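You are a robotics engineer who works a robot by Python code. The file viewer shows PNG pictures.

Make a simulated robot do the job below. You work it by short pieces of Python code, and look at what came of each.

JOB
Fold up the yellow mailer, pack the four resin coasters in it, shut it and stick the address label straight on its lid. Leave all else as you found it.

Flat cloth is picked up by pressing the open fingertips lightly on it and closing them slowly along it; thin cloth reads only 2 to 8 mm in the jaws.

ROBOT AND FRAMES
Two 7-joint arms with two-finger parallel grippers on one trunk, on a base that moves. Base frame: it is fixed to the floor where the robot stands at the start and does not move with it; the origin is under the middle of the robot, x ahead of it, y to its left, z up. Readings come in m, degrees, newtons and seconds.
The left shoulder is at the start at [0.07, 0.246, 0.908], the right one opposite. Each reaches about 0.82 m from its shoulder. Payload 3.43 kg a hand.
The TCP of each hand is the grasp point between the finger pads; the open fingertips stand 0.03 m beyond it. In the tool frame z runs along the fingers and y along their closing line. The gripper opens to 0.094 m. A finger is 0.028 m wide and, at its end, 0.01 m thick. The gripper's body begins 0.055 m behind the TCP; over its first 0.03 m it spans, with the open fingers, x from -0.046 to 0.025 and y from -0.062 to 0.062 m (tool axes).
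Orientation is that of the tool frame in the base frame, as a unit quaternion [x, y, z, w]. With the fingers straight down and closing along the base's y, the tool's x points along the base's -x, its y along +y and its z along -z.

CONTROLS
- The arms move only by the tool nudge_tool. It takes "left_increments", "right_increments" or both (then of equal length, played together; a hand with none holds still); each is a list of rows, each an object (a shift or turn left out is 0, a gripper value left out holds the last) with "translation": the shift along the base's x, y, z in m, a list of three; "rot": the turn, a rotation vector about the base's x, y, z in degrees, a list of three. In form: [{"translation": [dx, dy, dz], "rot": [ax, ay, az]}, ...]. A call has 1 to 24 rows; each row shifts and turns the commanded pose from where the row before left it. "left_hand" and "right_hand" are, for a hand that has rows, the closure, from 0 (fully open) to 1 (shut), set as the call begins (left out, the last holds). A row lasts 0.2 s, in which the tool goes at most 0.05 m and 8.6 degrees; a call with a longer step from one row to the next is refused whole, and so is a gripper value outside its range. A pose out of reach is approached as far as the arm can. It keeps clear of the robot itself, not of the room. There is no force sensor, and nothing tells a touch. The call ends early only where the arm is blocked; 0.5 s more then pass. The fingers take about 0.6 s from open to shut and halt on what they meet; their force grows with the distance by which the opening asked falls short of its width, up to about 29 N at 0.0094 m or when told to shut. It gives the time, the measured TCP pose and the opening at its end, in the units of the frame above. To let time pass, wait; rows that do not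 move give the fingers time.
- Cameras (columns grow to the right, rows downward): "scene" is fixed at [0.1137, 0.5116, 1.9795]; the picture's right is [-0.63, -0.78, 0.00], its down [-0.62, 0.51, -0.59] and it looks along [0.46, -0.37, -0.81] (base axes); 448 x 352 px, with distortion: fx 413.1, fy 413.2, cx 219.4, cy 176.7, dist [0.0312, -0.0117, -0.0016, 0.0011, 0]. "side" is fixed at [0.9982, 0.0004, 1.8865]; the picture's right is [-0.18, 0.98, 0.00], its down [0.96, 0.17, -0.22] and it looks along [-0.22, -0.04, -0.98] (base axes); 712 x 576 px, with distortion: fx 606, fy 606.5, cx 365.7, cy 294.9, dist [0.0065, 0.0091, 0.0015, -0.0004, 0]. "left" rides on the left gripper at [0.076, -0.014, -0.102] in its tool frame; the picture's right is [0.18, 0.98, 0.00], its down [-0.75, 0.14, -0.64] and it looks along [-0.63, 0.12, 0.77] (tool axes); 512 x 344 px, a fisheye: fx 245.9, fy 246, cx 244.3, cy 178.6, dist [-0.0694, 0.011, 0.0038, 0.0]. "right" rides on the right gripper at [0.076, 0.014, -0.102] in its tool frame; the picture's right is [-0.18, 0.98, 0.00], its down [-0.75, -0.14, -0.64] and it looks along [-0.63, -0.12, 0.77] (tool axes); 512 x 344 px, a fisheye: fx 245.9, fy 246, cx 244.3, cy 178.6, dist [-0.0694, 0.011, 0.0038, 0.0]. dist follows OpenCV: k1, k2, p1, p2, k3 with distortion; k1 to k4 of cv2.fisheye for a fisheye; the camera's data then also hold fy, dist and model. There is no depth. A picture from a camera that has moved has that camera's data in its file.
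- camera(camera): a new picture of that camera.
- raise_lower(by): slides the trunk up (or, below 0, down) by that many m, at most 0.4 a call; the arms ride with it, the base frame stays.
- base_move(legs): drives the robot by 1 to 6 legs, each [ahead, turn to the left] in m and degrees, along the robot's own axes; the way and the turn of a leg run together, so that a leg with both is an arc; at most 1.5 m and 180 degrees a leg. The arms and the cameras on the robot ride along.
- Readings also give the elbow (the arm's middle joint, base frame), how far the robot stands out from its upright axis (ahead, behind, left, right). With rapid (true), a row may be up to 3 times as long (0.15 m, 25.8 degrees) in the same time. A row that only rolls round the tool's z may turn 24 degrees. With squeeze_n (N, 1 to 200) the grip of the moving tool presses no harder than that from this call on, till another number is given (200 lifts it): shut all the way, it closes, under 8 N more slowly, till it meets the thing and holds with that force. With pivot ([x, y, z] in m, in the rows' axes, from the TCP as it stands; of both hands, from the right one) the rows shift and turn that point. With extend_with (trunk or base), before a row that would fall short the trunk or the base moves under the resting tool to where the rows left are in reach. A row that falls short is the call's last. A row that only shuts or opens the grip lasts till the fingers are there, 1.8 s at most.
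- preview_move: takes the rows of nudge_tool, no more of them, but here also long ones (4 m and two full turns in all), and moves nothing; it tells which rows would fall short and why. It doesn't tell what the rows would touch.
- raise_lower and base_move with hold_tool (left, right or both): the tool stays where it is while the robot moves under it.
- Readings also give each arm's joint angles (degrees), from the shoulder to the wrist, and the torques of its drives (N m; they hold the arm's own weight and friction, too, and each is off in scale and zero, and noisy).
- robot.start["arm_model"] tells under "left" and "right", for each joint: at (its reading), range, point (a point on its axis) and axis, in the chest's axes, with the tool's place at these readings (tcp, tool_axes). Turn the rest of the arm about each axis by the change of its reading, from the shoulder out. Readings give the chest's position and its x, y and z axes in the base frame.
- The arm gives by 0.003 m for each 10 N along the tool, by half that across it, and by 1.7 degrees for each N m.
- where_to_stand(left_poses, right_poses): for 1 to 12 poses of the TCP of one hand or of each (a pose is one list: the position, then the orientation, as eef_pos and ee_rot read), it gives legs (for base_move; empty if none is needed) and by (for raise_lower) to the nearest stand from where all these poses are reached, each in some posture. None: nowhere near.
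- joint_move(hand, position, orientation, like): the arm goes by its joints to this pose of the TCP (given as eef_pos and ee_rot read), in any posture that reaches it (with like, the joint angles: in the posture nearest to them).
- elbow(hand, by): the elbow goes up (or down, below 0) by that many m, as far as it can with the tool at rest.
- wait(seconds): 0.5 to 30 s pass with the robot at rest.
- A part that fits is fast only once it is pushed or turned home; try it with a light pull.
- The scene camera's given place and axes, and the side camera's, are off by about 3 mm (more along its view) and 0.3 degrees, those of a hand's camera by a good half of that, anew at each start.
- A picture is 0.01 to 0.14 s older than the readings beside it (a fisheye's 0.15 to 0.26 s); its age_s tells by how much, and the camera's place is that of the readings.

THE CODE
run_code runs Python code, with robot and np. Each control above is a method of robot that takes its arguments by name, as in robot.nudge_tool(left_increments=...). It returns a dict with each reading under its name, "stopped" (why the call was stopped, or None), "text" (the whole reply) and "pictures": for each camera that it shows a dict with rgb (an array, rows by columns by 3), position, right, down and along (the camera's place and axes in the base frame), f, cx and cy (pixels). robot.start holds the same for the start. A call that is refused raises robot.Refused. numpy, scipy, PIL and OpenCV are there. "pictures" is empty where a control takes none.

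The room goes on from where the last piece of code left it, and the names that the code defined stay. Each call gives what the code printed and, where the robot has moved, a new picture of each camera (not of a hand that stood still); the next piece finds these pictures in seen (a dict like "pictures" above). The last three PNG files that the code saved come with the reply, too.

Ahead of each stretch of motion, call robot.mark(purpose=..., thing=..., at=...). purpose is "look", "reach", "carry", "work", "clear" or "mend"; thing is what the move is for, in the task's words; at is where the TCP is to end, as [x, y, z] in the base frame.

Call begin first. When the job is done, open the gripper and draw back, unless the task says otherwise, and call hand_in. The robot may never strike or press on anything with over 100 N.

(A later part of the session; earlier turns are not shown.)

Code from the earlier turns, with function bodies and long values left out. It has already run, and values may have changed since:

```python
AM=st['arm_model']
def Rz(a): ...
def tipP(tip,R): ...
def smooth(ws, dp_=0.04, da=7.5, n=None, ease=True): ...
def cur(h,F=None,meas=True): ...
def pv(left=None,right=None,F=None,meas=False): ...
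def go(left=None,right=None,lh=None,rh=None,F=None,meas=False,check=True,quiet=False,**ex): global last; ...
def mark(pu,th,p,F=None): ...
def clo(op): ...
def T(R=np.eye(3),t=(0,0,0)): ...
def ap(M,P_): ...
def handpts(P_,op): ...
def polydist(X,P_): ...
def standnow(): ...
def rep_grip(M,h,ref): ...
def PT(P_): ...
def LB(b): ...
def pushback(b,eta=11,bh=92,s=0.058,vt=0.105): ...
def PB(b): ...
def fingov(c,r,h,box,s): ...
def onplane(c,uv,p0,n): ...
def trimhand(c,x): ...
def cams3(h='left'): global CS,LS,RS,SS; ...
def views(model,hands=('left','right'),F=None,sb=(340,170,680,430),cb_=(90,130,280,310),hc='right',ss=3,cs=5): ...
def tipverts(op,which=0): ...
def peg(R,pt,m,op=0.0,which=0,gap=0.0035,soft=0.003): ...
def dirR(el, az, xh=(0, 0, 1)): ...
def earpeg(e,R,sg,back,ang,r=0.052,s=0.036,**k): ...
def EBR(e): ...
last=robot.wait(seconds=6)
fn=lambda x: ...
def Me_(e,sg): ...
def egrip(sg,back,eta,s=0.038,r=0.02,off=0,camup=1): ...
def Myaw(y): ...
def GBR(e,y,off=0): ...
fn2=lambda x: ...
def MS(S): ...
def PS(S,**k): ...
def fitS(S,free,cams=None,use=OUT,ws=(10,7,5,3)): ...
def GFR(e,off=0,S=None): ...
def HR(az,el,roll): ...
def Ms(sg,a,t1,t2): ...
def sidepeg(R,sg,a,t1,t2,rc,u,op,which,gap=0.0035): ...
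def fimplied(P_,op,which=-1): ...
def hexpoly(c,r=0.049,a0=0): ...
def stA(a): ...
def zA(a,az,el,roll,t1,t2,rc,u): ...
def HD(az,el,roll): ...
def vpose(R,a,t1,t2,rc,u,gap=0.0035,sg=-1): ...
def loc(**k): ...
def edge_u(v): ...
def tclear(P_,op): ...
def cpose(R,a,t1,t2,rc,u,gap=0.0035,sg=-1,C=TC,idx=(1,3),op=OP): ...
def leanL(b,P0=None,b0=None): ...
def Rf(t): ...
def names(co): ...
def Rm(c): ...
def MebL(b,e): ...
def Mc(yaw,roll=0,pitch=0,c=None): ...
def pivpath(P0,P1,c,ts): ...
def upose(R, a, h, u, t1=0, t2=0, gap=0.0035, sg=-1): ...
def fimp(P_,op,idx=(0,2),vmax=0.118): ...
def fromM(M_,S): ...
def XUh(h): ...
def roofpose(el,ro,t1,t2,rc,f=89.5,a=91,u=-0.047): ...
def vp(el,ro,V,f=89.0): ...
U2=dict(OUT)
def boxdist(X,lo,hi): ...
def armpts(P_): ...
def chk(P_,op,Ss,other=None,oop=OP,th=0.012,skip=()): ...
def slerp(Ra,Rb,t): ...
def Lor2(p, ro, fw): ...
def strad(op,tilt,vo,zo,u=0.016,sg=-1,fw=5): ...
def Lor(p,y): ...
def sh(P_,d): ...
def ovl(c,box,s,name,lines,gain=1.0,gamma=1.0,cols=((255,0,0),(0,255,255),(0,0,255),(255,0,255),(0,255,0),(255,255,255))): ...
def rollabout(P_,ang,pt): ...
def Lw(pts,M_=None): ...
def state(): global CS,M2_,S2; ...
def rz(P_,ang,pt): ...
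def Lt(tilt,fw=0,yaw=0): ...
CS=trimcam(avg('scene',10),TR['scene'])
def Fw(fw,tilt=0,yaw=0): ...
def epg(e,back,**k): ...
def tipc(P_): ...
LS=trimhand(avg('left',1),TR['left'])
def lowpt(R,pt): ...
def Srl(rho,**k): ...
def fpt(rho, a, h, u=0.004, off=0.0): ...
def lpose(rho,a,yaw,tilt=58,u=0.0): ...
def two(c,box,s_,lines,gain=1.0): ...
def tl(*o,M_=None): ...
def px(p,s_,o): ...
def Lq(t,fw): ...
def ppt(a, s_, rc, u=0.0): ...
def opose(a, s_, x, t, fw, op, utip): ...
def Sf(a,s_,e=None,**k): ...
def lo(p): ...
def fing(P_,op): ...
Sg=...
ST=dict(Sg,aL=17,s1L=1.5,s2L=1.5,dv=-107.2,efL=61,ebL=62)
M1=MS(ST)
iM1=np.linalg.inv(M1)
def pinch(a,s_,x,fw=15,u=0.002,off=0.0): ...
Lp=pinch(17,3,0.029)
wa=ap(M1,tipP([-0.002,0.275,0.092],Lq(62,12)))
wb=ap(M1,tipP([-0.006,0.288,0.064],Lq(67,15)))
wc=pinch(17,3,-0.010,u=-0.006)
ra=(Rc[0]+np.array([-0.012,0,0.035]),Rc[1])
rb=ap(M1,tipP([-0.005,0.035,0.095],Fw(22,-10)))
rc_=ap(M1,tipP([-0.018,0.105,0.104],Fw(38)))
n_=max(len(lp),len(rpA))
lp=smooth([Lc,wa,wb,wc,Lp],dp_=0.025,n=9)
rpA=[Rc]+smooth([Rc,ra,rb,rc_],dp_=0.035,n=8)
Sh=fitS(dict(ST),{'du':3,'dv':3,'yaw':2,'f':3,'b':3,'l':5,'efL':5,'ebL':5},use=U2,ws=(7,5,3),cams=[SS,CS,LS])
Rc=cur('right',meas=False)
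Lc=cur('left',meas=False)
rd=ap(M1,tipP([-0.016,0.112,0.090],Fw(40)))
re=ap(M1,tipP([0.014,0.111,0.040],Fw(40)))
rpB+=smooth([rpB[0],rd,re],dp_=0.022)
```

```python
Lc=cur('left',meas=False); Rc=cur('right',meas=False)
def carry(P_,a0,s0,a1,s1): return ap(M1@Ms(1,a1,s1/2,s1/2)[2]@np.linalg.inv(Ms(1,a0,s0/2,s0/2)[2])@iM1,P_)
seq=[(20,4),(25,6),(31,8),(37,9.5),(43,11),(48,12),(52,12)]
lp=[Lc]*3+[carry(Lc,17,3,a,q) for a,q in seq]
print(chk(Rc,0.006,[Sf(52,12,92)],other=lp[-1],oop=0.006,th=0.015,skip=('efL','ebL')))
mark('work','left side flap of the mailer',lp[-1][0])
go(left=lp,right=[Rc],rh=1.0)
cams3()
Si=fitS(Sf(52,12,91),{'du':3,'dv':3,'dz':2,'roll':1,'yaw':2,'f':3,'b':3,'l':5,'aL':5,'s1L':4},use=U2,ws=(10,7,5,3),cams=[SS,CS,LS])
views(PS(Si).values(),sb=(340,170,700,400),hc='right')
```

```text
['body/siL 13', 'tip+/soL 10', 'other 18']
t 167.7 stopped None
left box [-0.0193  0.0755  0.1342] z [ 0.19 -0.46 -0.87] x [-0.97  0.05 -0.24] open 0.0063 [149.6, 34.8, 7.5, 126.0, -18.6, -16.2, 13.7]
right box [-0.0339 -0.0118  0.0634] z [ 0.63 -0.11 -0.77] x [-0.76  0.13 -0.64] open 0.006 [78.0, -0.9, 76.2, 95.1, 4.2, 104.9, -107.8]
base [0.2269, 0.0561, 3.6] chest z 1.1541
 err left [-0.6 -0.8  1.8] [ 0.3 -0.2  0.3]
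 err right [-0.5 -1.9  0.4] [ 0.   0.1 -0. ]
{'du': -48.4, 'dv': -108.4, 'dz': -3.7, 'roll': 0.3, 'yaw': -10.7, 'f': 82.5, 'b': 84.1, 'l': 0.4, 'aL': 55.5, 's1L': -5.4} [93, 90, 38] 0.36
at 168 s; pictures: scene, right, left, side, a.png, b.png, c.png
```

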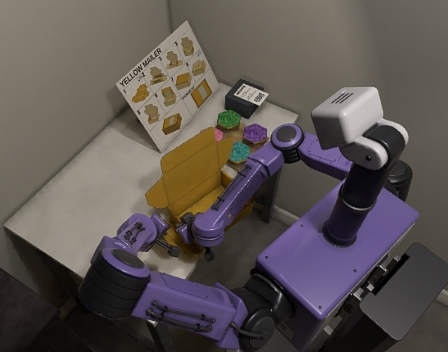

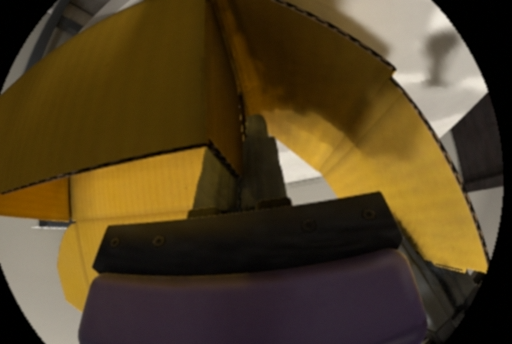

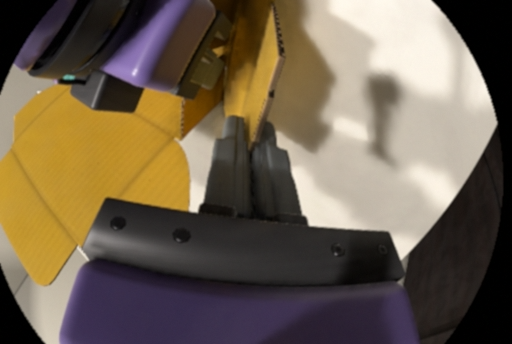

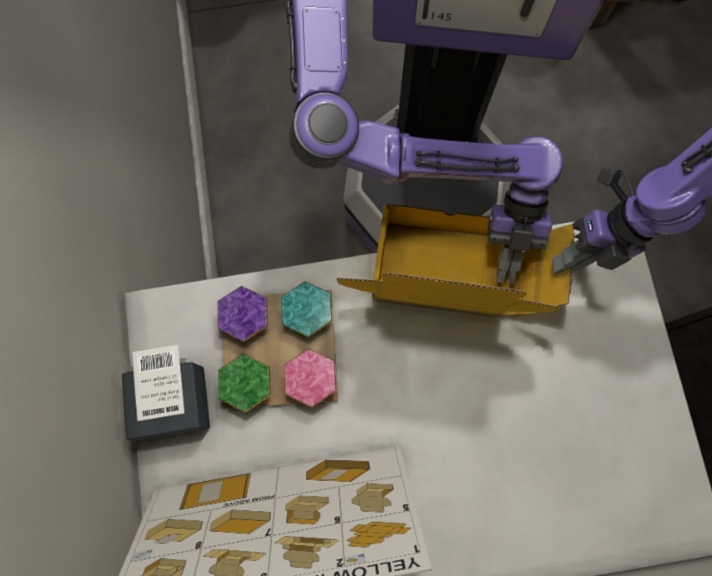

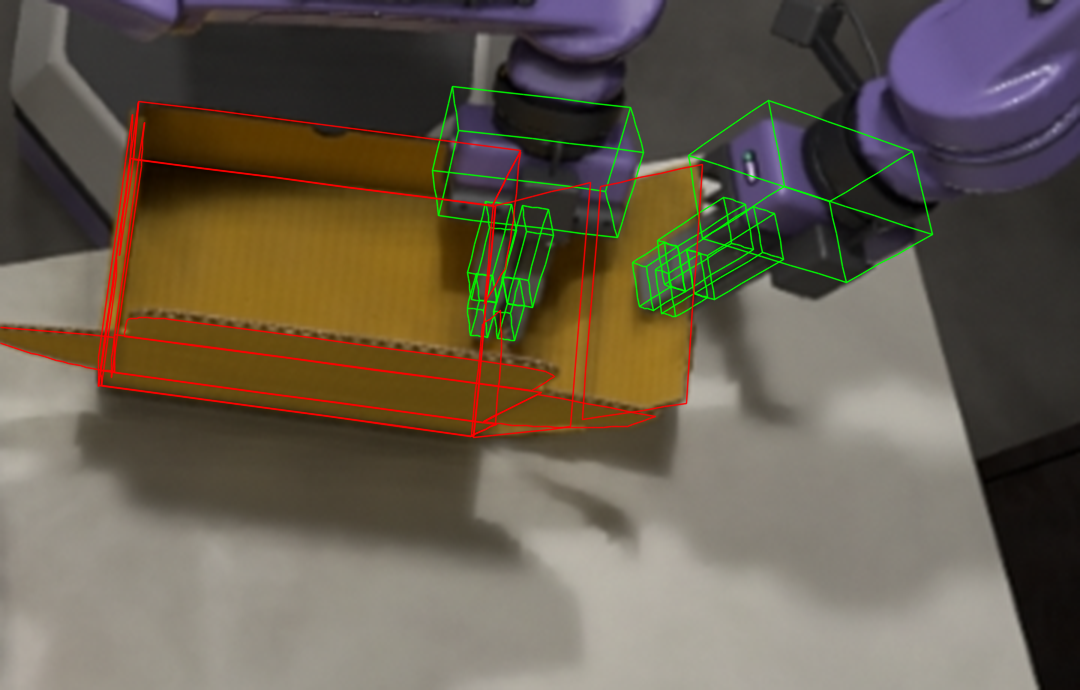

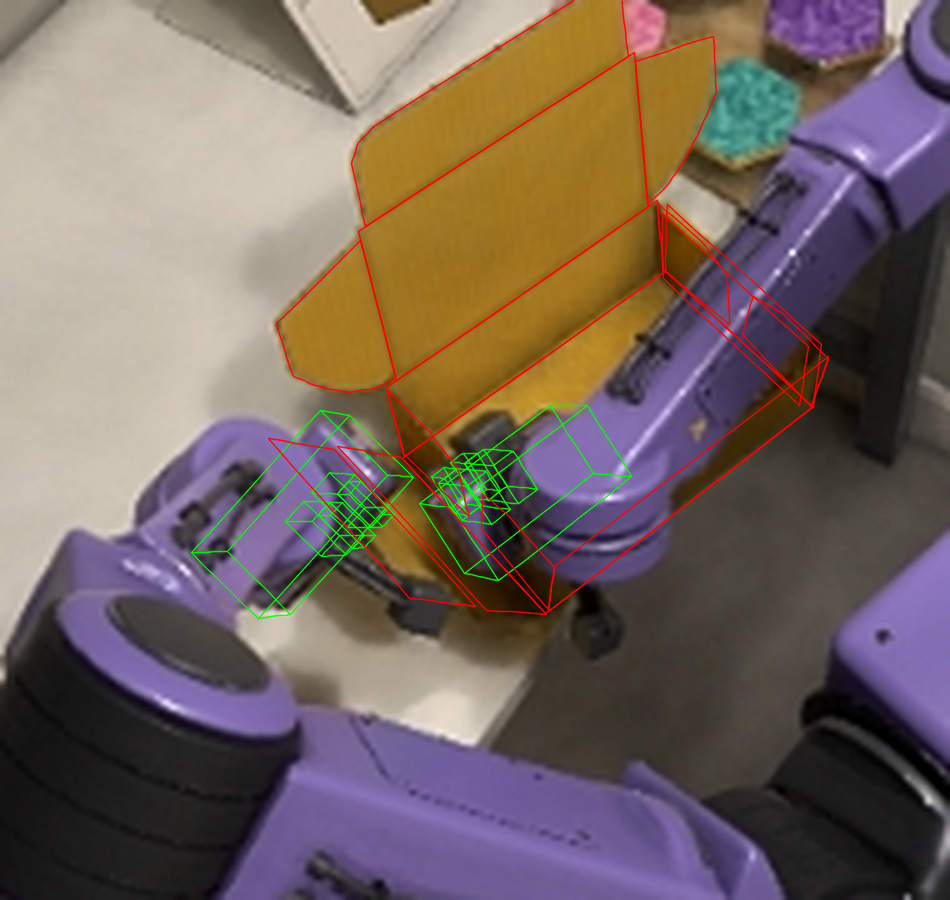

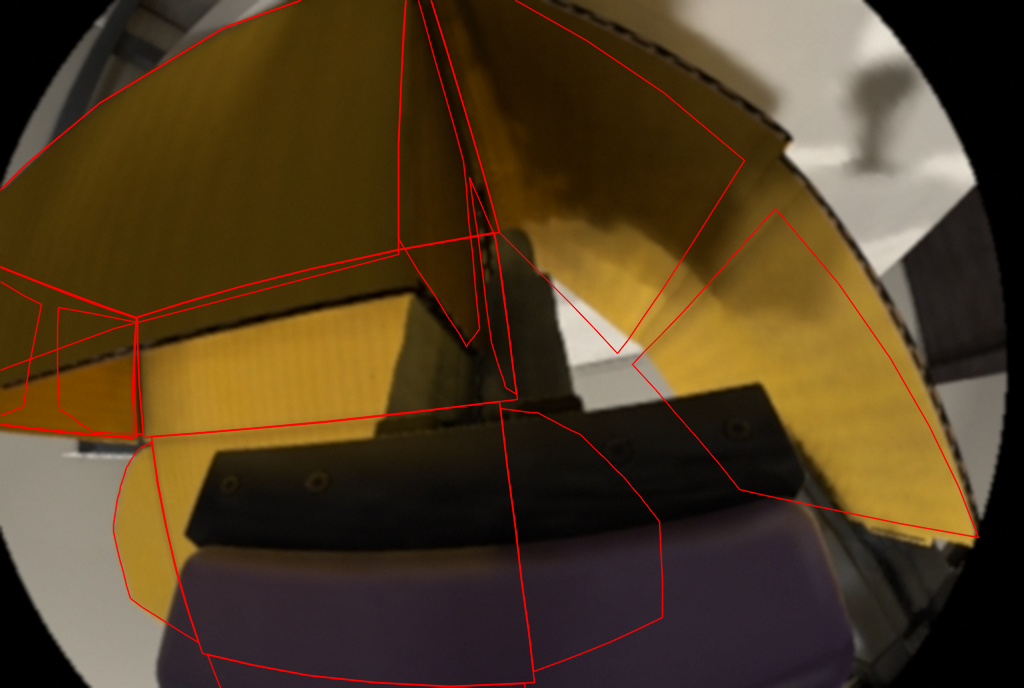

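```python
ST=dict(Sf(50,14,90),du=-47.5,dv=-108,yaw=-10.5,f=84,b=86.5,l=-2.5); M1=MS(ST); iM1=np.linalg.inv(M1); RB=M1[:3,:3]
Rc=cur('right',meas=False); Lm=cur('left'); ax=-Rc[1][:,2]
w1=sh(Rc,[0,0.001,0]); w2=(w1[0]+0.04*ax+np.array([0.006,0,0.005]),Rc[1]); w3=ap(M1,tipP([-0.028,0.102,0.104],Fw(39)))
w4=ap(M1,tipP([-0.008,0.045,0.108],Fw(28))); w5=ap(M1,tipP([0.006,-0.028,0.058],Fw(14))); w6=ap(M1,lowpt(Fw(10),[-0.004,-0.04,0.014])); w7=ap(M1,lowpt(Fw(10),[-0.004,-0.04,0.0035]))
rp=[w1]+smooth([w1,w2,w3,w4,w5,w6],dp_=0.04)+[((w6[0]+2*w7[0])/3,w7[1]),w7]
for P_ in rp: print(lo(tipc(P_)).round(3),chk(P_,0.022,[ST],other=Lm,oop=0.006,th=0.008))
print(AM['left']['range'])
mark('reach','floor of the mailer, to hold it',w7[0])
go(right=rp,rh=clo(0.022))
print(last['right_joint torques'])
cams3()
Sj=fitS(ST,{'du':3,'dv':4,'dz':2,'roll':1.5,'yaw':2,'f':3,'b':3,'l':5,'aL':5,'s1L':4,'efL':5,'ebL':5},use=U2,ws=(10,7,5,3),cams=[SS,CS,LS])
views(PS(Sj).values(),sb=(340,170,700,400),hc='right')
```

```text
[0.014 0.114 0.04 ] ['tip+/soL 3', 'other 16']
[0.002 0.116 0.064] ['tip-/efL 8', 'other 22']
[-0.021  0.109  0.094] ['other 27']
[-0.02   0.08   0.108] []
[-0.008  0.045  0.108] []
[-0.     0.01   0.095] []
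[ 0.005 -0.019  0.07 ] []
[ 0.006 -0.037  0.036] []
[ 0.005 -0.04   0.016] []
[ 0.005 -0.04   0.009] ['tip+/bot 4', 'tip+/table 7', 'tip-/bot 4', 'tip-/table 7']
[ 0.005 -0.04   0.006] ['tip+/bot 1', 'tip+/table 4', 'tip-/bot 1', 'tip-/table 4']
[[-66.0, 170.0], [-23.0, 147.0], [-147.0, 147.0], [2.0, 144.0], [-164.0, 164.0], [-164.0, 164.0], [-172.0, 172.0]]
t 170.4 stopped None
left box [-0.0199  0.0766  0.1308] z [ 0.18 -0.46 -0.87] x [-0.97  0.05 -0.23] open 0.0063 [149.6, 35.1, 7.7, 125.9, -18.5, -16.5, 13.7]
right box [-0.0565 -0.1596  0.0375] z [ 0.17 -0.02 -0.99] x [-0.97  0.18 -0.17] open 0.0222 [71.1, 28.6, 89.0, 105.6, 31.1, 99.4, -130.4]
base [0.2269, 0.0561, 3.6] chest z 1.1515
 err right [-0.5  1.3  2. ] [0.4 0.1 0.3]
[10.73, 1.04, 4.28, 0.23, -0.33, -0.38, 0.08]
{'du': -49.1, 'dv': -118.4, 'dz': 1.2, 'roll': 2.6, 'yaw': -10.4, 'f': 85.0, 'b': 84.9, 'l': -0.3, 'aL': 42.0, 's1L': 7.4, 'efL': 79.0, 'ebL': 78.9} [107, 97, 63] 0.48
at 170 s; pictures: scene, right, side, a.png, b.png, c.png
```

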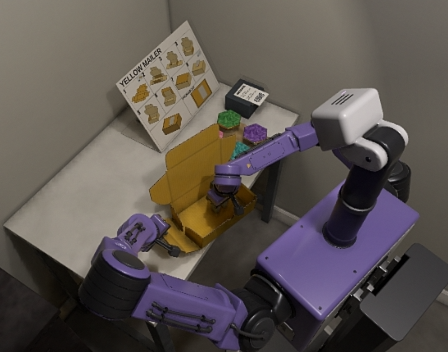

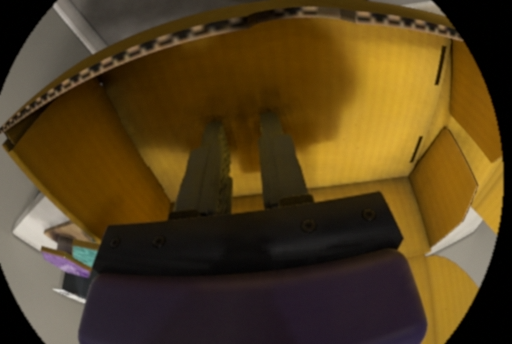

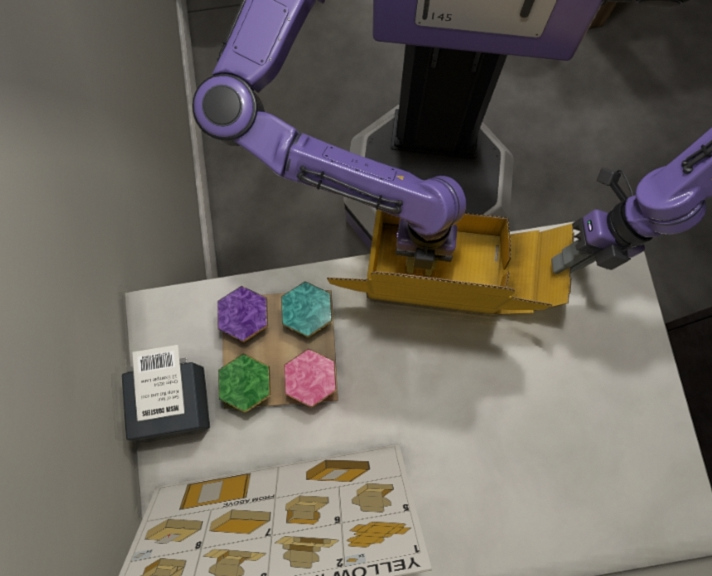

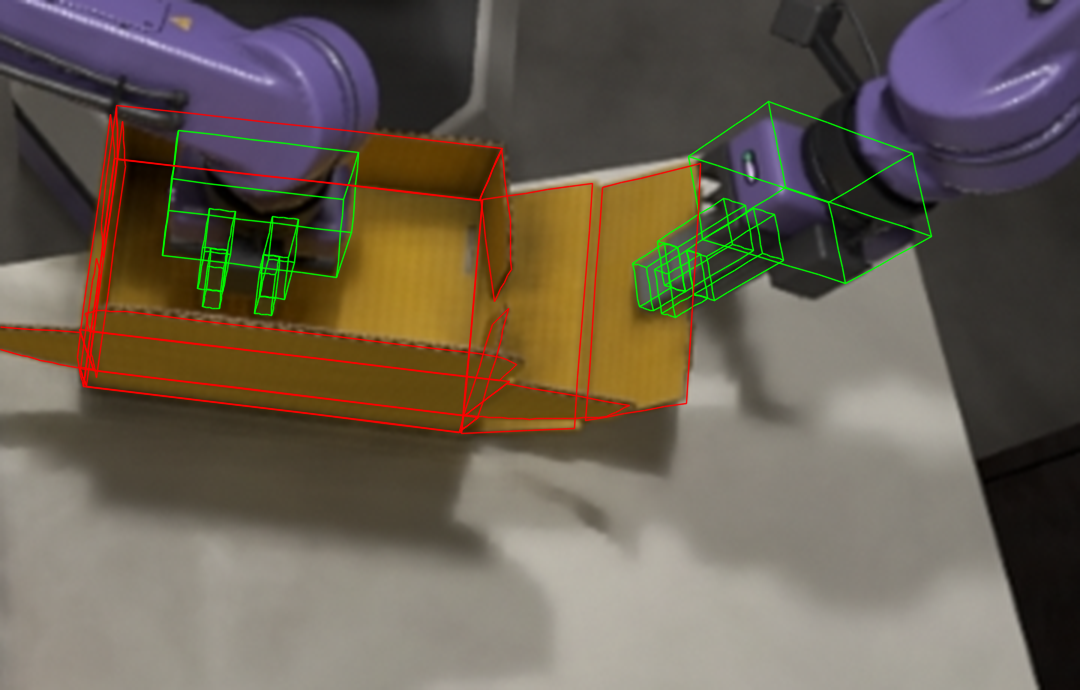

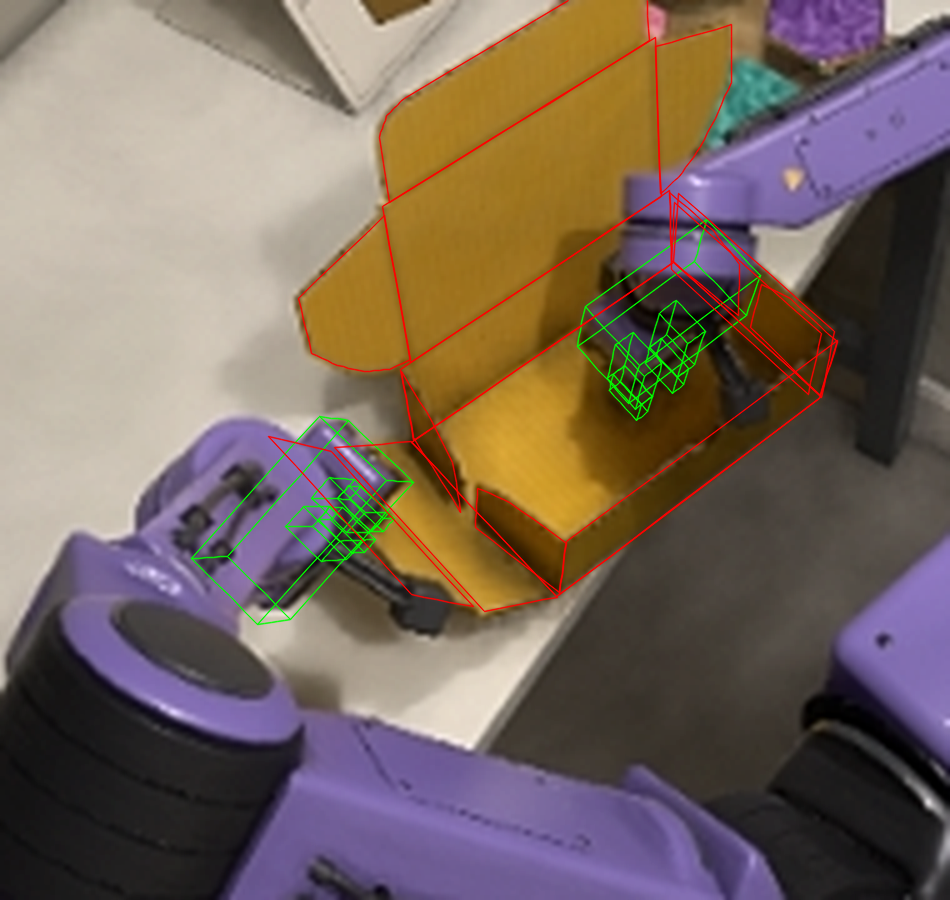

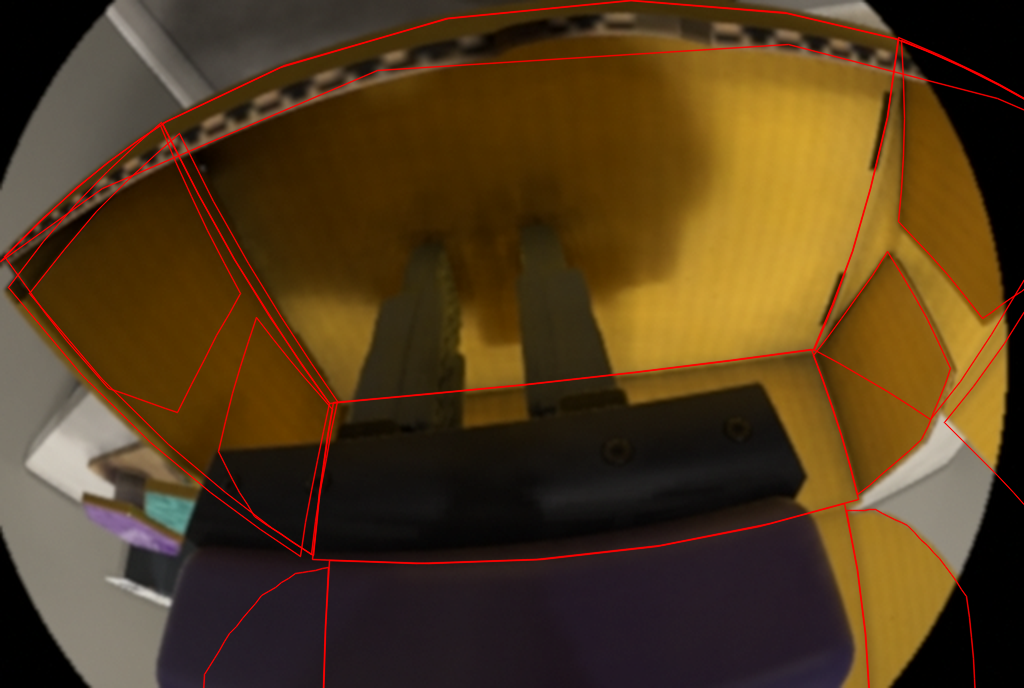

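```python
def flat(S):
    Mx=MS(S); e=(Mx@np.array([0,-.116,0,1]))[:3]; e[2]=0; Mf=T(Rz(S['yaw']),e-Rz(S['yaw'])@np.array([0,-.116,0])); return fromM(Mf,S)
ST=flat(Sj); M1=MS(ST); iM1=np.linalg.inv(M1); RB=M1[:3,:3]
Lm=cur('left'); print({k:round(float(ST[k]),1) for k in('du','dv','yaw')},fing(Lm,0.006),lo(tipc(cur('right'))).round(4))
for a,q in((46,16),(48,14),(50,12)): print(a,q,ppt(a,q,0.043).round(4))
s1_=[(49,17,0.029,26,14,0.012,0.002),(54,19,0.029,26,12,0.012,0.002),(59,20,0.029,27,10,0.012,0.002),(62,20,0.029,28,9,0.012,0.002)]
s2_=[(a,q,0.028,t,fw,0.04,0.002) for a,q,t,fw in((63,20,33,8),(68,20,40,7),(74,20,47,6),(80,20,54,5),(85,20,61,5),(89,21,68,5),(90,22,74.5,5),(90,23,78,5))]
Rc=cur('right',meas=False); Rd=(Rc[0]-np.array([0,0,0.0038]),Rc[1])
for c in s1_+s2_:
    P_=opose(*c); print(c[:5],*fing(P_,c[5]),chk(P_,c[5],[Sf(c[0],c[1],88)],other=Rd,oop=0.022,th=0.01))
print(pv(left=[opose(*c) for c in s1_+s2_],right=[Rd]))
```

```text
{'du': -49.0, 'dv': -118.2, 'yaw': -10.4} (array([0.0003, 0.1861, 0.1104]), array([0.0001, 0.2004, 0.1034])) [ 0.004  -0.0284  0.0079]
46 16 [0.     0.1947 0.0995]
48 14 [0.     0.1927 0.1014]
50 12 [0.     0.1906 0.1032]
(49, 17, 0.029, 26, 14) [0.002  0.169  0.1135] [0.002  0.1888 0.1039] ['fin+/siL 1', 'fin-/siL 8', 'tip+/siL -0', 'tip-/siL 8']
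(54, 19, 0.029, 26, 12) [0.002  0.1583 0.12  ] [0.002  0.178  0.1104] ['fin+/siL 3', 'fin-/siL 4', 'tip+/siL -0', 'tip-/siL 5']
(59, 20, 0.029, 27, 10) [0.002  0.1479 0.1256] [0.002  0.1675 0.1156] ['fin+/siL 6', 'fin-/siL 1', 'tip+/siL -1', 'tip-/siL 2']
(62, 20, 0.029, 28, 9) [0.002  0.142  0.1284] [0.002  0.1615 0.1181] ['fin+/siL 7', 'fin-/siL -1', 'tip+/siL -1', 'tip-/siL -0']
(63, 20, 0.028, 33, 8) [0.002  0.1176 0.1471] [0.002  0.1595 0.1199] ['fin+/siL 9', 'tip+/siL -1']
(68, 20, 0.028, 40, 7) [0.002  0.1108 0.1554] [0.002  0.1491 0.1232] ['tip+/siL -1']
(74, 20, 0.028, 47, 6) [0.002  0.1021 0.1626] [0.002  0.1362 0.126 ] ['tip+/siL -1']
(80, 20, 0.028, 54, 5) [0.002  0.0936 0.1679] [0.002  0.123  0.1274] ['tip+/siL -1']
(85, 20, 0.028, 61, 5) [0.002  0.0878 0.1713] [0.002  0.112  0.1276] ['tip+/siL -1']
(89, 21, 0.028, 68, 5) [0.002  0.0837 0.1731] [0.002  0.1024 0.1267] ['tip+/siL -1', 'tip-/siL 10']
(90, 22, 0.028, 74.5, 5) [0.002  0.0861 0.1744] [0.002  0.0995 0.1262] ['tip+/siL -1']
(90, 23, 0.028, 78, 5) [0.002  0.0883 0.1748] [0.002  0.0987 0.1259] ['tip+/siL -1']
every row is in reach
at 170 s; pictures: scene, side
```

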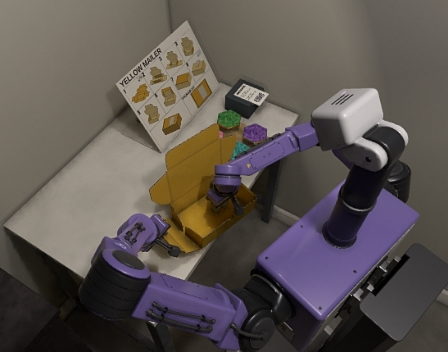

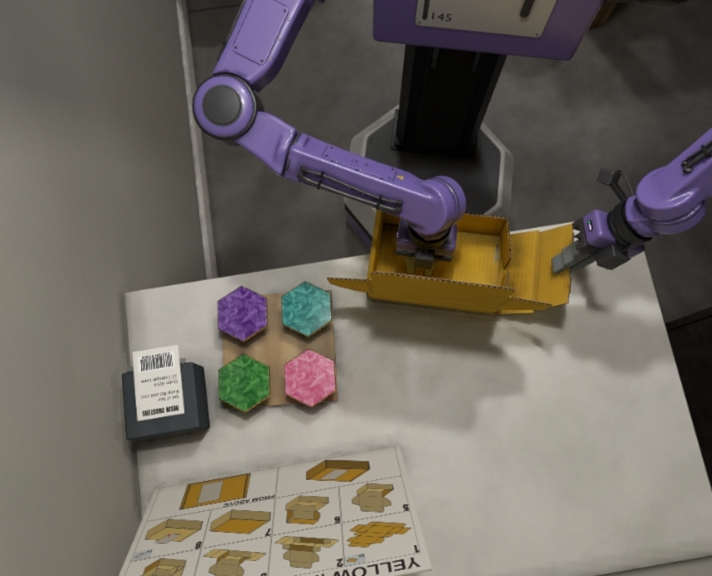

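```python
s1_=[(47,16,0.024,26,14,0.012,0.001),(52,18,0.025,26,12,0.012,0.002),(58,19,0.026,26,10,0.012,0.002),(62,20,0.026,26,9,0.012,0.002)]
lp=[opose(*c) for c in s1_]
mark('work','left side wall of the mailer',lp[-1][0])
go(left=lp,right=[((Rc[0]+Rd[0])/2,Rc[1]),Rd],lh=clo(0.012))
print(last['right_joint torques'])
cams3()
Sk=fitS(Sf(62,20,86),{'du':3,'dv':3,'dz':2,'roll':1.5,'yaw':2,'f':3,'b':3,'l':5,'aL':6,'s1L':5,'efL':5,'ebL':5},use=U2,ws=(10,7,5,3),cams=[SS,CS,LS,RS])
views(PS(Sk).values(),sb=(340,170,700,400),hc='right')
```

```text
t 171.8 stopped None
left box [-0.0248  0.0355  0.1502] z [ 0.07 -0.46 -0.89] x [-0.98  0.11 -0.14] open 0.0124 [147.3, 30.6, 15.6, 121.7, -11.7, -26.6, 19.2]
right box [-0.0561 -0.1591  0.0335] z [ 0.17 -0.03 -0.99] x [-0.97  0.18 -0.17] open 0.0223 [70.9, 28.5, 88.6, 105.2, 30.9, 99.2, -130.4]
base [0.227, 0.0561, 3.6] chest z 1.1514
 err left [-2.5 -0.  -0.1] [-0.2  0.1 -0.2]
 err right [-0.1  1.8  1.8] [0.2 0.1 0.3]
[10.5, -0.1, 3.68, 0.25, -0.23, -0.56, 0.1]
{'du': -49.3, 'dv': -118.9, 'dz': -4.0, 'roll': 0.0, 'yaw': -10.1, 'f': 85.7, 'b': 84.6, 'l': -0.1, 'aL': 62.6, 's1L': 9.2, 'efL': 85.2, 'ebL': 85.2} [111, 76, 68, 30] 0.39
at 172 s; pictures: scene, right, left, side, a.png, b.png, c.png
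```

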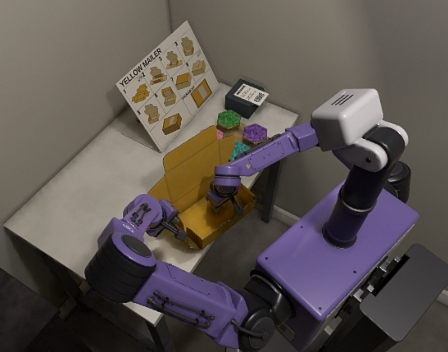

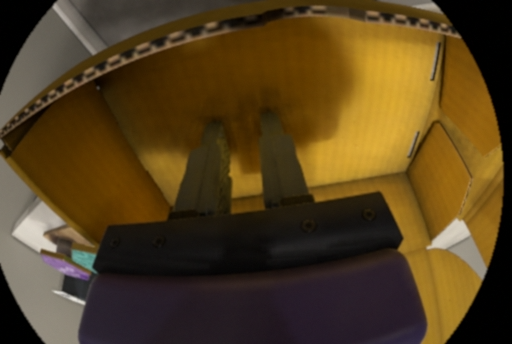

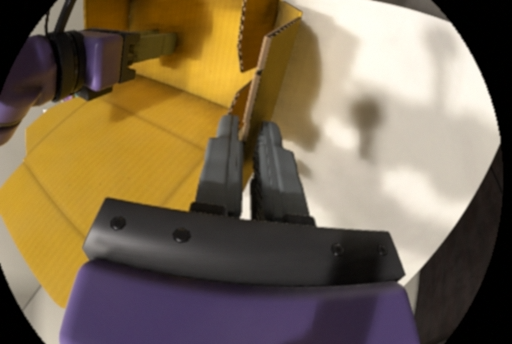

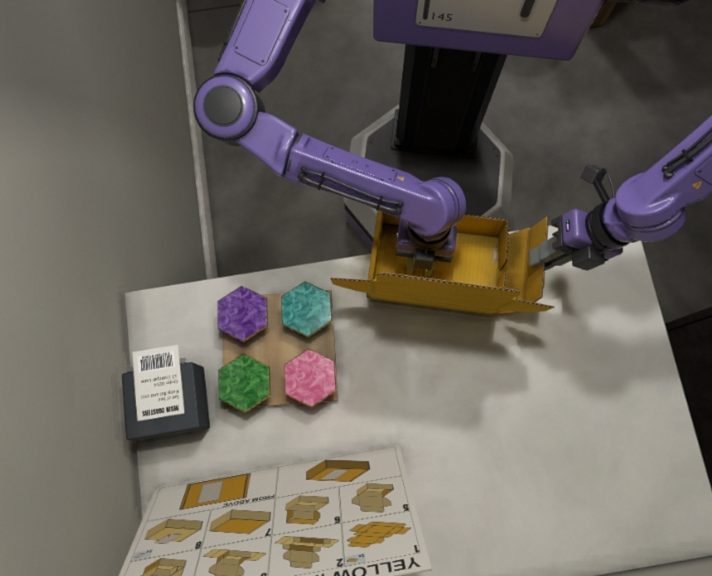

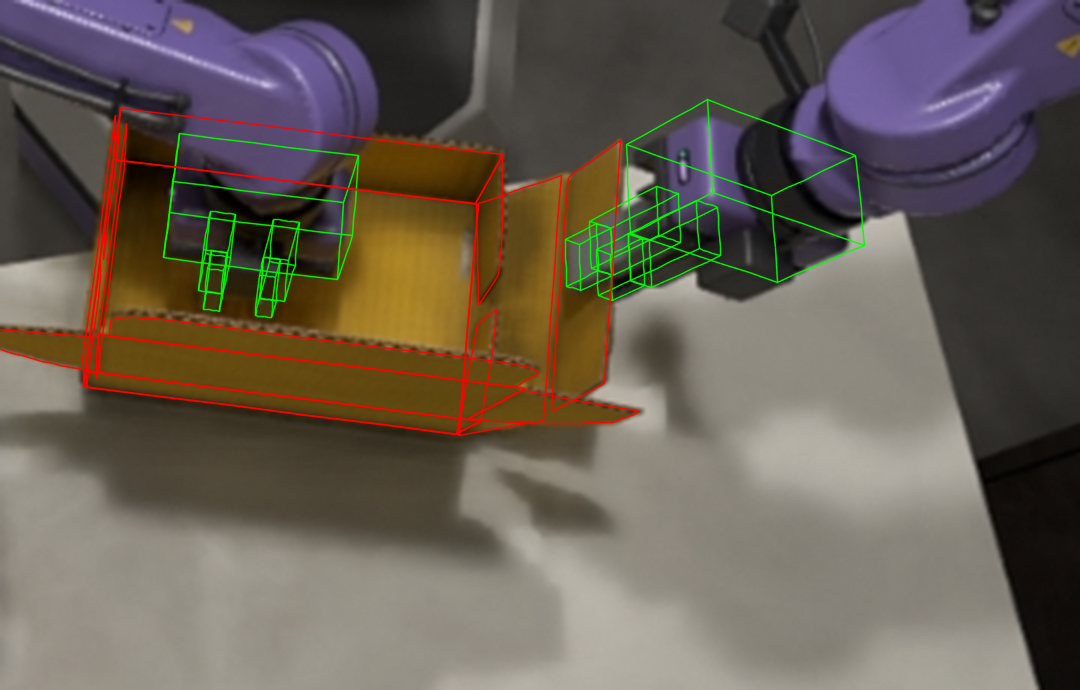

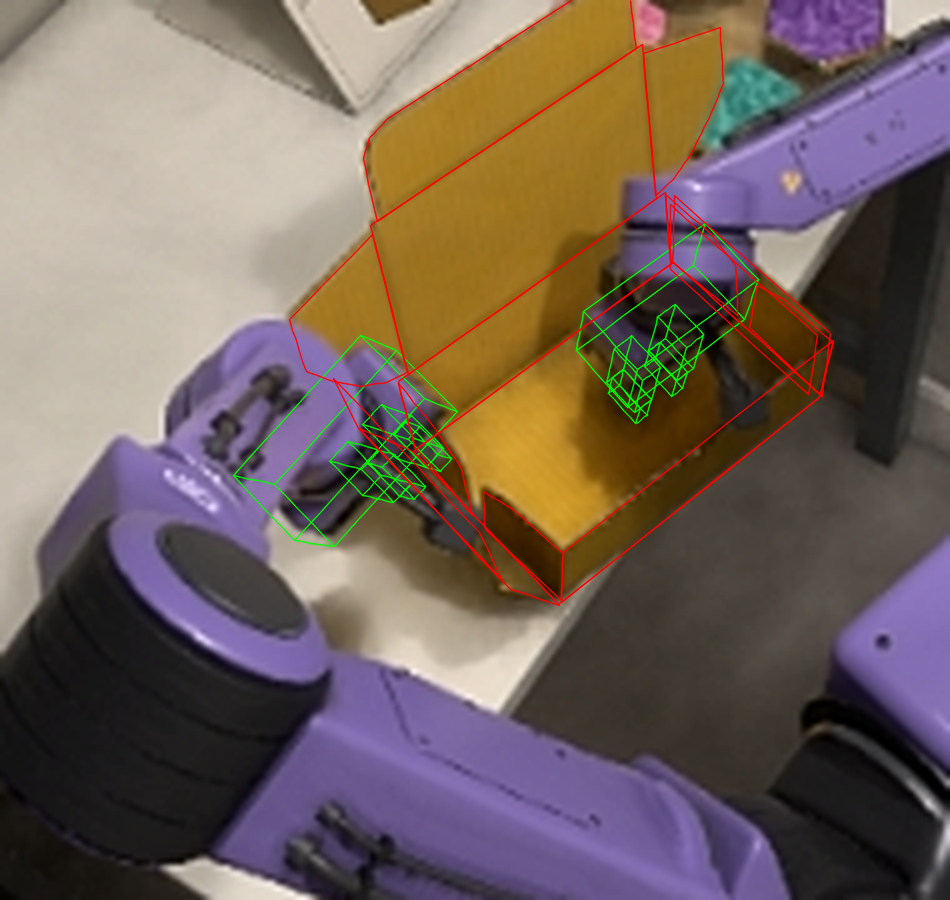

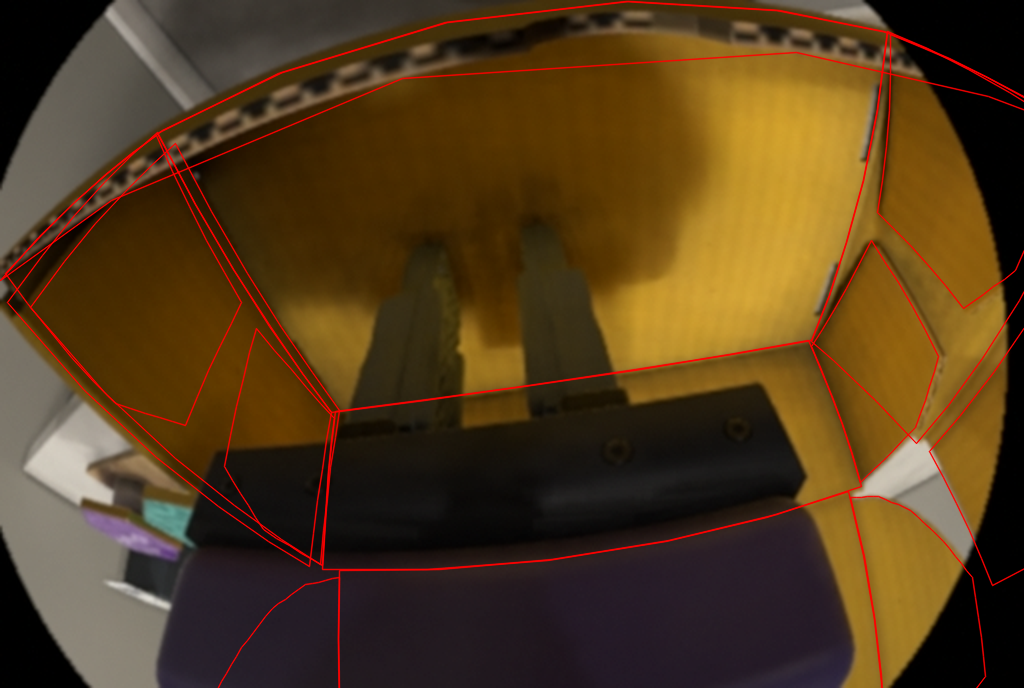

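```python
s2_=[(a,q,0.027,t,fw,0.04,0.003) for a,q,t,fw in((65,20,31,8),(70,20,38,7),(75,20,45,6),(80,20,52,5),(85,20,59,5),(88,21,66,5),(90,22,73,5),(90,23,78,5))]
lp=[opose(*c) for c in s2_]
Rc=cur('right',meas=False); Rd=(Rc[0]-np.array([0,0,0.0015]),Rc[1])
mark('work','left side wall of the mailer',lp[-1][0])
go(left=lp,right=[Rd],lh=clo(0.04))
print(last['right_joint torques'],last['left_joint torques'])
cams3()
Sk=fitS(Sf(90,23,91),{'du':3,'dv':3,'yaw':2,'f':3,'b':3,'l':5,'aL':4,'s1L':5},use=U2,ws=(10,7,5,3),cams=[SS,CS,LS,RS])
views(PS(Sk).values(),sb=(340,170,700,400),hc='left')
```

```text
t 173.8 stopped None
left box [-0.0277 -0.0097  0.154 ] z [-0.09 -0.97 -0.21] x [-1.    0.09 -0.02] open 0.0403 [97.5, 63.0, 54.3, 109.6, 21.4, -46.0, -19.4]
right box [-0.0561 -0.1594  0.0335] z [ 0.17 -0.03 -0.99] x [-0.97  0.18 -0.17] open 0.0224 [70.9, 28.6, 88.7, 105.2, 31.0, 99.1, -130.5]
base [0.2269, 0.0561, 3.6] chest z 1.1517
 err left [-0.1  0.7  1.4] [-0.  -0.2  0.1]
 err right [-0.1  1.5  3.3] [0.2 0.2 0.3]
[10.64, 0.02, 4.3, -0.01, -0.6, -0.47, 0.22] [12.9, 0.67, 6.45, 1.65, 0.72, -0.18, 0.07]
{'du': -49.0, 'dv': -119.6, 'yaw': -10.1, 'f': 86.4, 'b': 83.9, 'l': 1.2, 'aL': 88.1, 's1L': 13.1} [105, 84, 75, 9] 0.51
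at 174 s; pictures: scene, left, side, a.png, b.png, c.png
```

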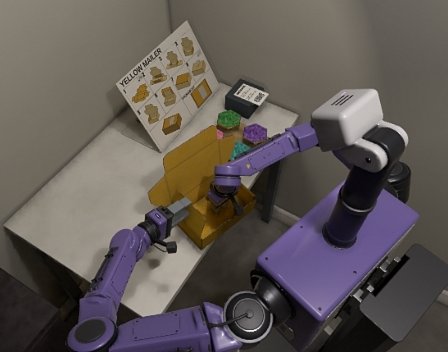

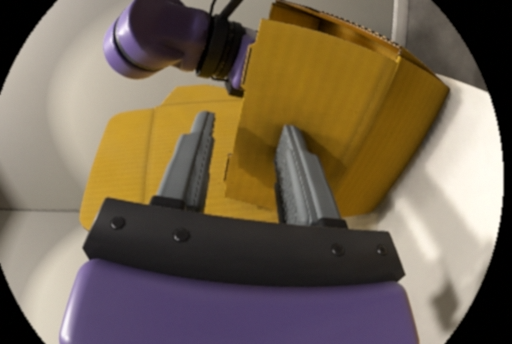

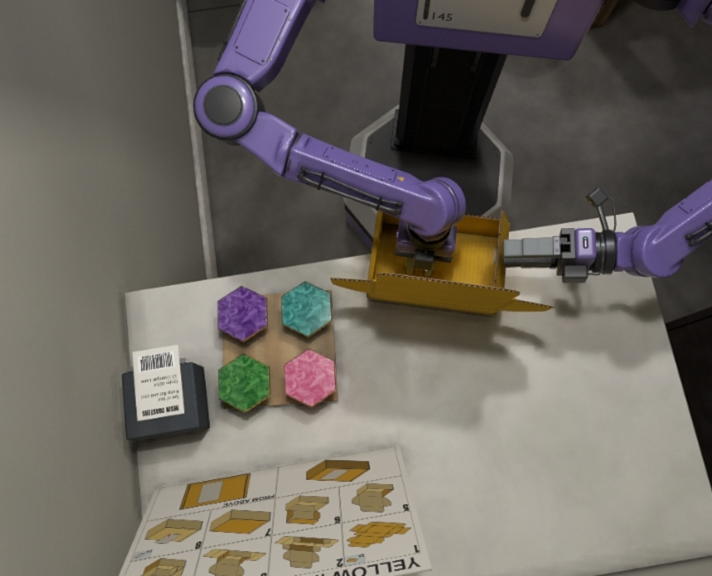

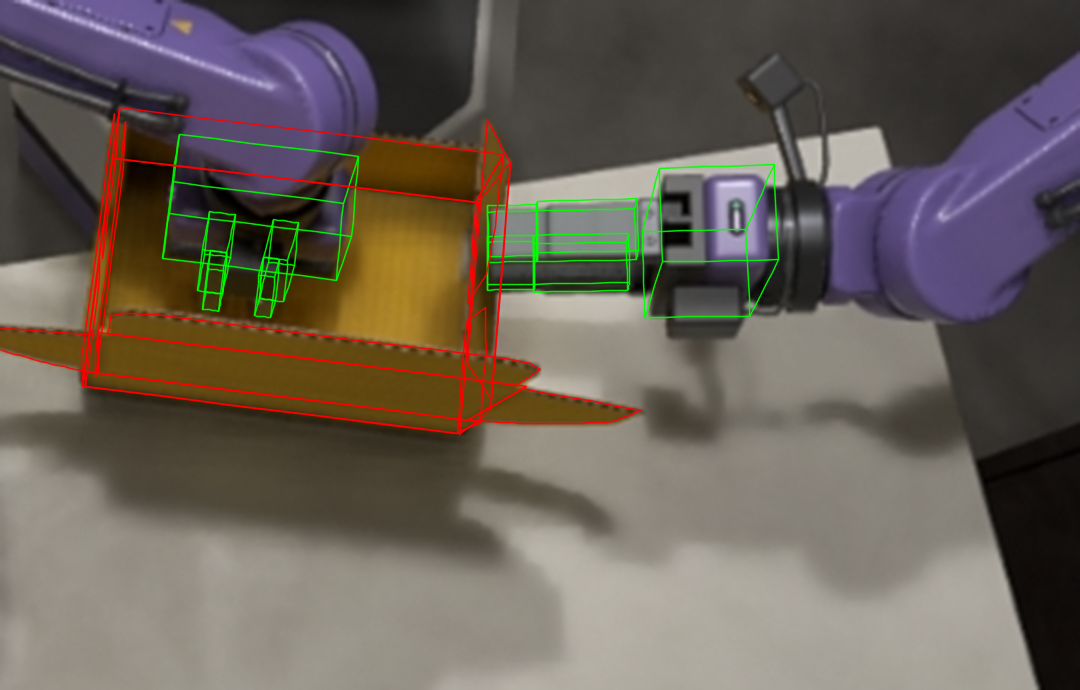

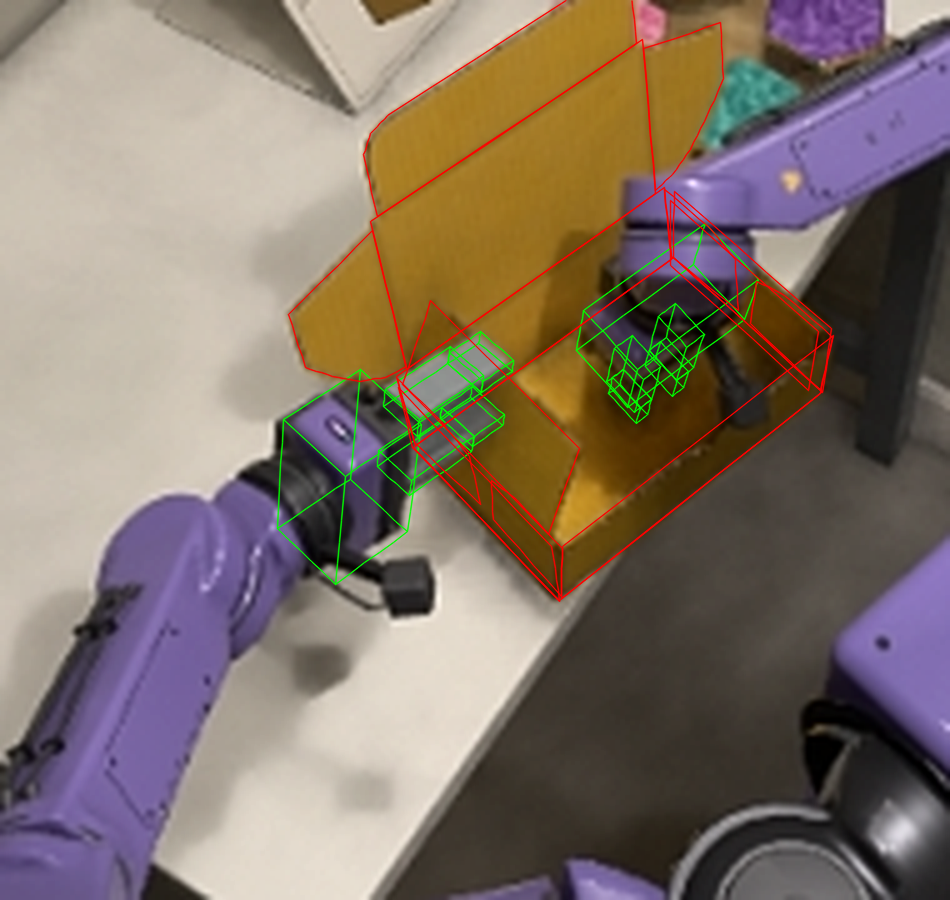

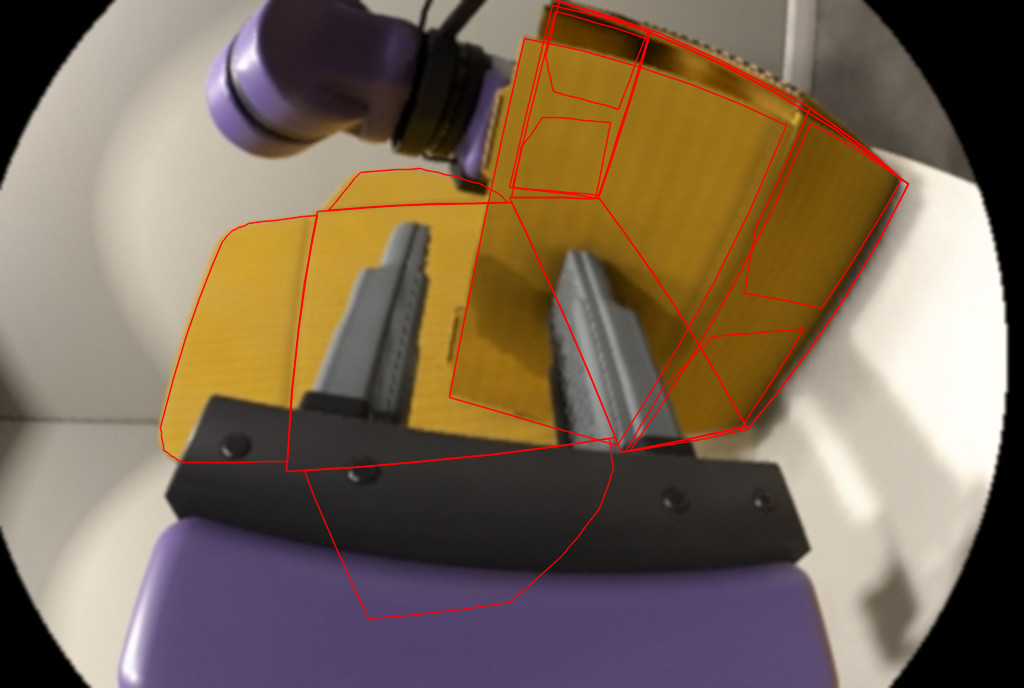

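```python
ST=dict(Sk,efL=90,ebL=90); M1=MS(ST); iM1=np.linalg.inv(M1); RB=M1[:3,:3]
def spose(t,fw,vo,zo,u,op):
    R_=Lq(t,fw); return ap(M1,(np.array([u,vo,zo])-R_@np.array([0,op/2,.03]),R_))
Lm=cur('left'); print(fing(Lm,0.04))
p1=ppt(90,25,0.036); p2=ppt(90,24,0.022); p3=ppt(90,20,0.008)
s3_=[(78,5,p1[1]+0.002,p1[2],0.004),(78,5,p2[1]+0.0025,p2[2],0.006),(78,5,p3[1]+0.003,p3[2],0.009),(76,5,0.1212,0.077,0.012),(72,5,0.1222,0.068,0.015)]
s4_=[(65,6,0.1222,0.066,0.016),(57.5,7,0.1222,0.066,0.017),(50,8,0.1222,0.066,0.018),(42.5,10,0.1222,0.066,0.019),(35,12,0.1222,0.066,0.02),(27.5,14,0.1222,0.066,0.021),(21,16,0.1225,0.064,0.022)]
s5_=[(15,19,0.1235,0.058,0.022),(9.5,22,0.125,0.049,0.022),(5,25,0.1275,0.039,0.022),(1,27,0.130,0.030,0.022),(-2,28,0.132,0.025,0.022),(-3,28,0.1325,0.0235,0.022)]
Rm_=cur('right')
def sfrom(P_,op,a=90):
    X=np.vstack([handpts(P_,op)[i] for i in(1,3)])
    for q in np.arange(178,0,-2.0):
        if polydist(X,PS(Sf(a,q))['siL']).min()<0.003: return q
for c in s3_+s4_+s5_:
    P_=spose(*c,0.04); q=sfrom(P_,0.04); print(np.round(c,3),*fing(P_,0.04),q,chk(P_,0.04,[Sf(90,q or 20)],other=Rm_,oop=0.022,th=0.012,skip=('siL','soL','efL','ebL')),chk(Rm_,0.022,[Sf(90,q or 20)],th=0.02,skip=[k for k in PS(ST) if k!='siL'])[:1])
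print(pv(left=[spose(*c,0.04) for c in s3_+s4_+s5_]))
```

```text
(array([0.003 , 0.0895, 0.1771]), array([0.0032, 0.0999, 0.1282]))
[78.     5.     0.103  0.118  0.004] [0.004  0.0921 0.167 ] [0.004  0.1025 0.1181] 16.0 [] ['tip+/table 2']
[78.     5.     0.109  0.106  0.006] [0.006  0.099  0.1545] [0.006  0.1094 0.1055] 16.0 [] ['tip+/table 2']
[78.     5.     0.116  0.093  0.009] [0.009  0.106  0.1418] [0.009  0.1164 0.0929] 12.0 [] ['tip+/table 2']
[76.     5.     0.121  0.077  0.012] [0.012  0.1091 0.1255] [0.012  0.1212 0.077 ] 14.0 [] ['tip+/table 2']
[72.     5.     0.122  0.068  0.015] [0.015  0.1067 0.1156] [0.015  0.1222 0.068 ] 22.0 [] ['tip+/table 2']
[65.     6.     0.122  0.066  0.016] [0.016  0.1011 0.1113] [0.016  0.1222 0.066 ] 38.0 [] ['tip+/table 2']
[57.5    7.     0.122  0.066  0.017] [0.017  0.0953 0.1082] [0.017  0.1222 0.066 ] 50.0 [] ['tip+/table 2']
[50.     8.     0.122  0.066  0.018] [0.018  0.0901 0.1043] [0.018  0.1222 0.066 ] 64.0 [] ['tip+/table 2']
[42.5   10.     0.122  0.066  0.019] [0.019  0.0853 0.0998] [0.019  0.1222 0.066 ] 76.0 [] ['body/siL 17']
[35.    12.     0.122  0.066  0.02 ] [0.02   0.0812 0.0947] [0.02   0.1222 0.066 ] 88.0 [] ['body/siL 14']
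[27.5   14.     0.122  0.066  0.021] [0.021  0.0778 0.0891] [0.021  0.1222 0.066 ] 98.0 [] ['body/siL 18']
[21.    16.     0.122  0.064  0.022] [0.022  0.0758 0.0819] [0.022  0.1225 0.064 ] 110.0 [] ['tip+/table 2']
[15.    19.     0.124  0.058  0.022] [0.022  0.0752 0.0709] [0.022  0.1235 0.058 ] 128.0 [] ['tip+/table 2']
[ 9.5   22.     0.125  0.049  0.022] [0.022  0.0757 0.0573] [0.022 0.125 0.049] 144.0 [] ['tip+/table 2']
[ 5.    25.     0.128  0.039  0.022] [0.022  0.0777 0.0434] [0.022  0.1275 0.039 ] 156.0 [] ['tip+/table 2']
[ 1.    27.     0.13   0.03   0.022] [0.022  0.08   0.0309] [0.022 0.13  0.03 ] 162.0 [] ['tip+/table 2']
[-2.    28.     0.132  0.025  0.022] [0.022  0.082  0.0233] [0.022 0.132 0.025] 166.0 [] ['tip+/table 2']
[-3.    28.     0.132  0.024  0.022] [0.022  0.0826 0.0209] [0.022  0.1325 0.0235] 168.0 ['tip-/bot 11'] ['tip+/table 2']
every row is in reach
at 174 s; pictures: scene, side
```

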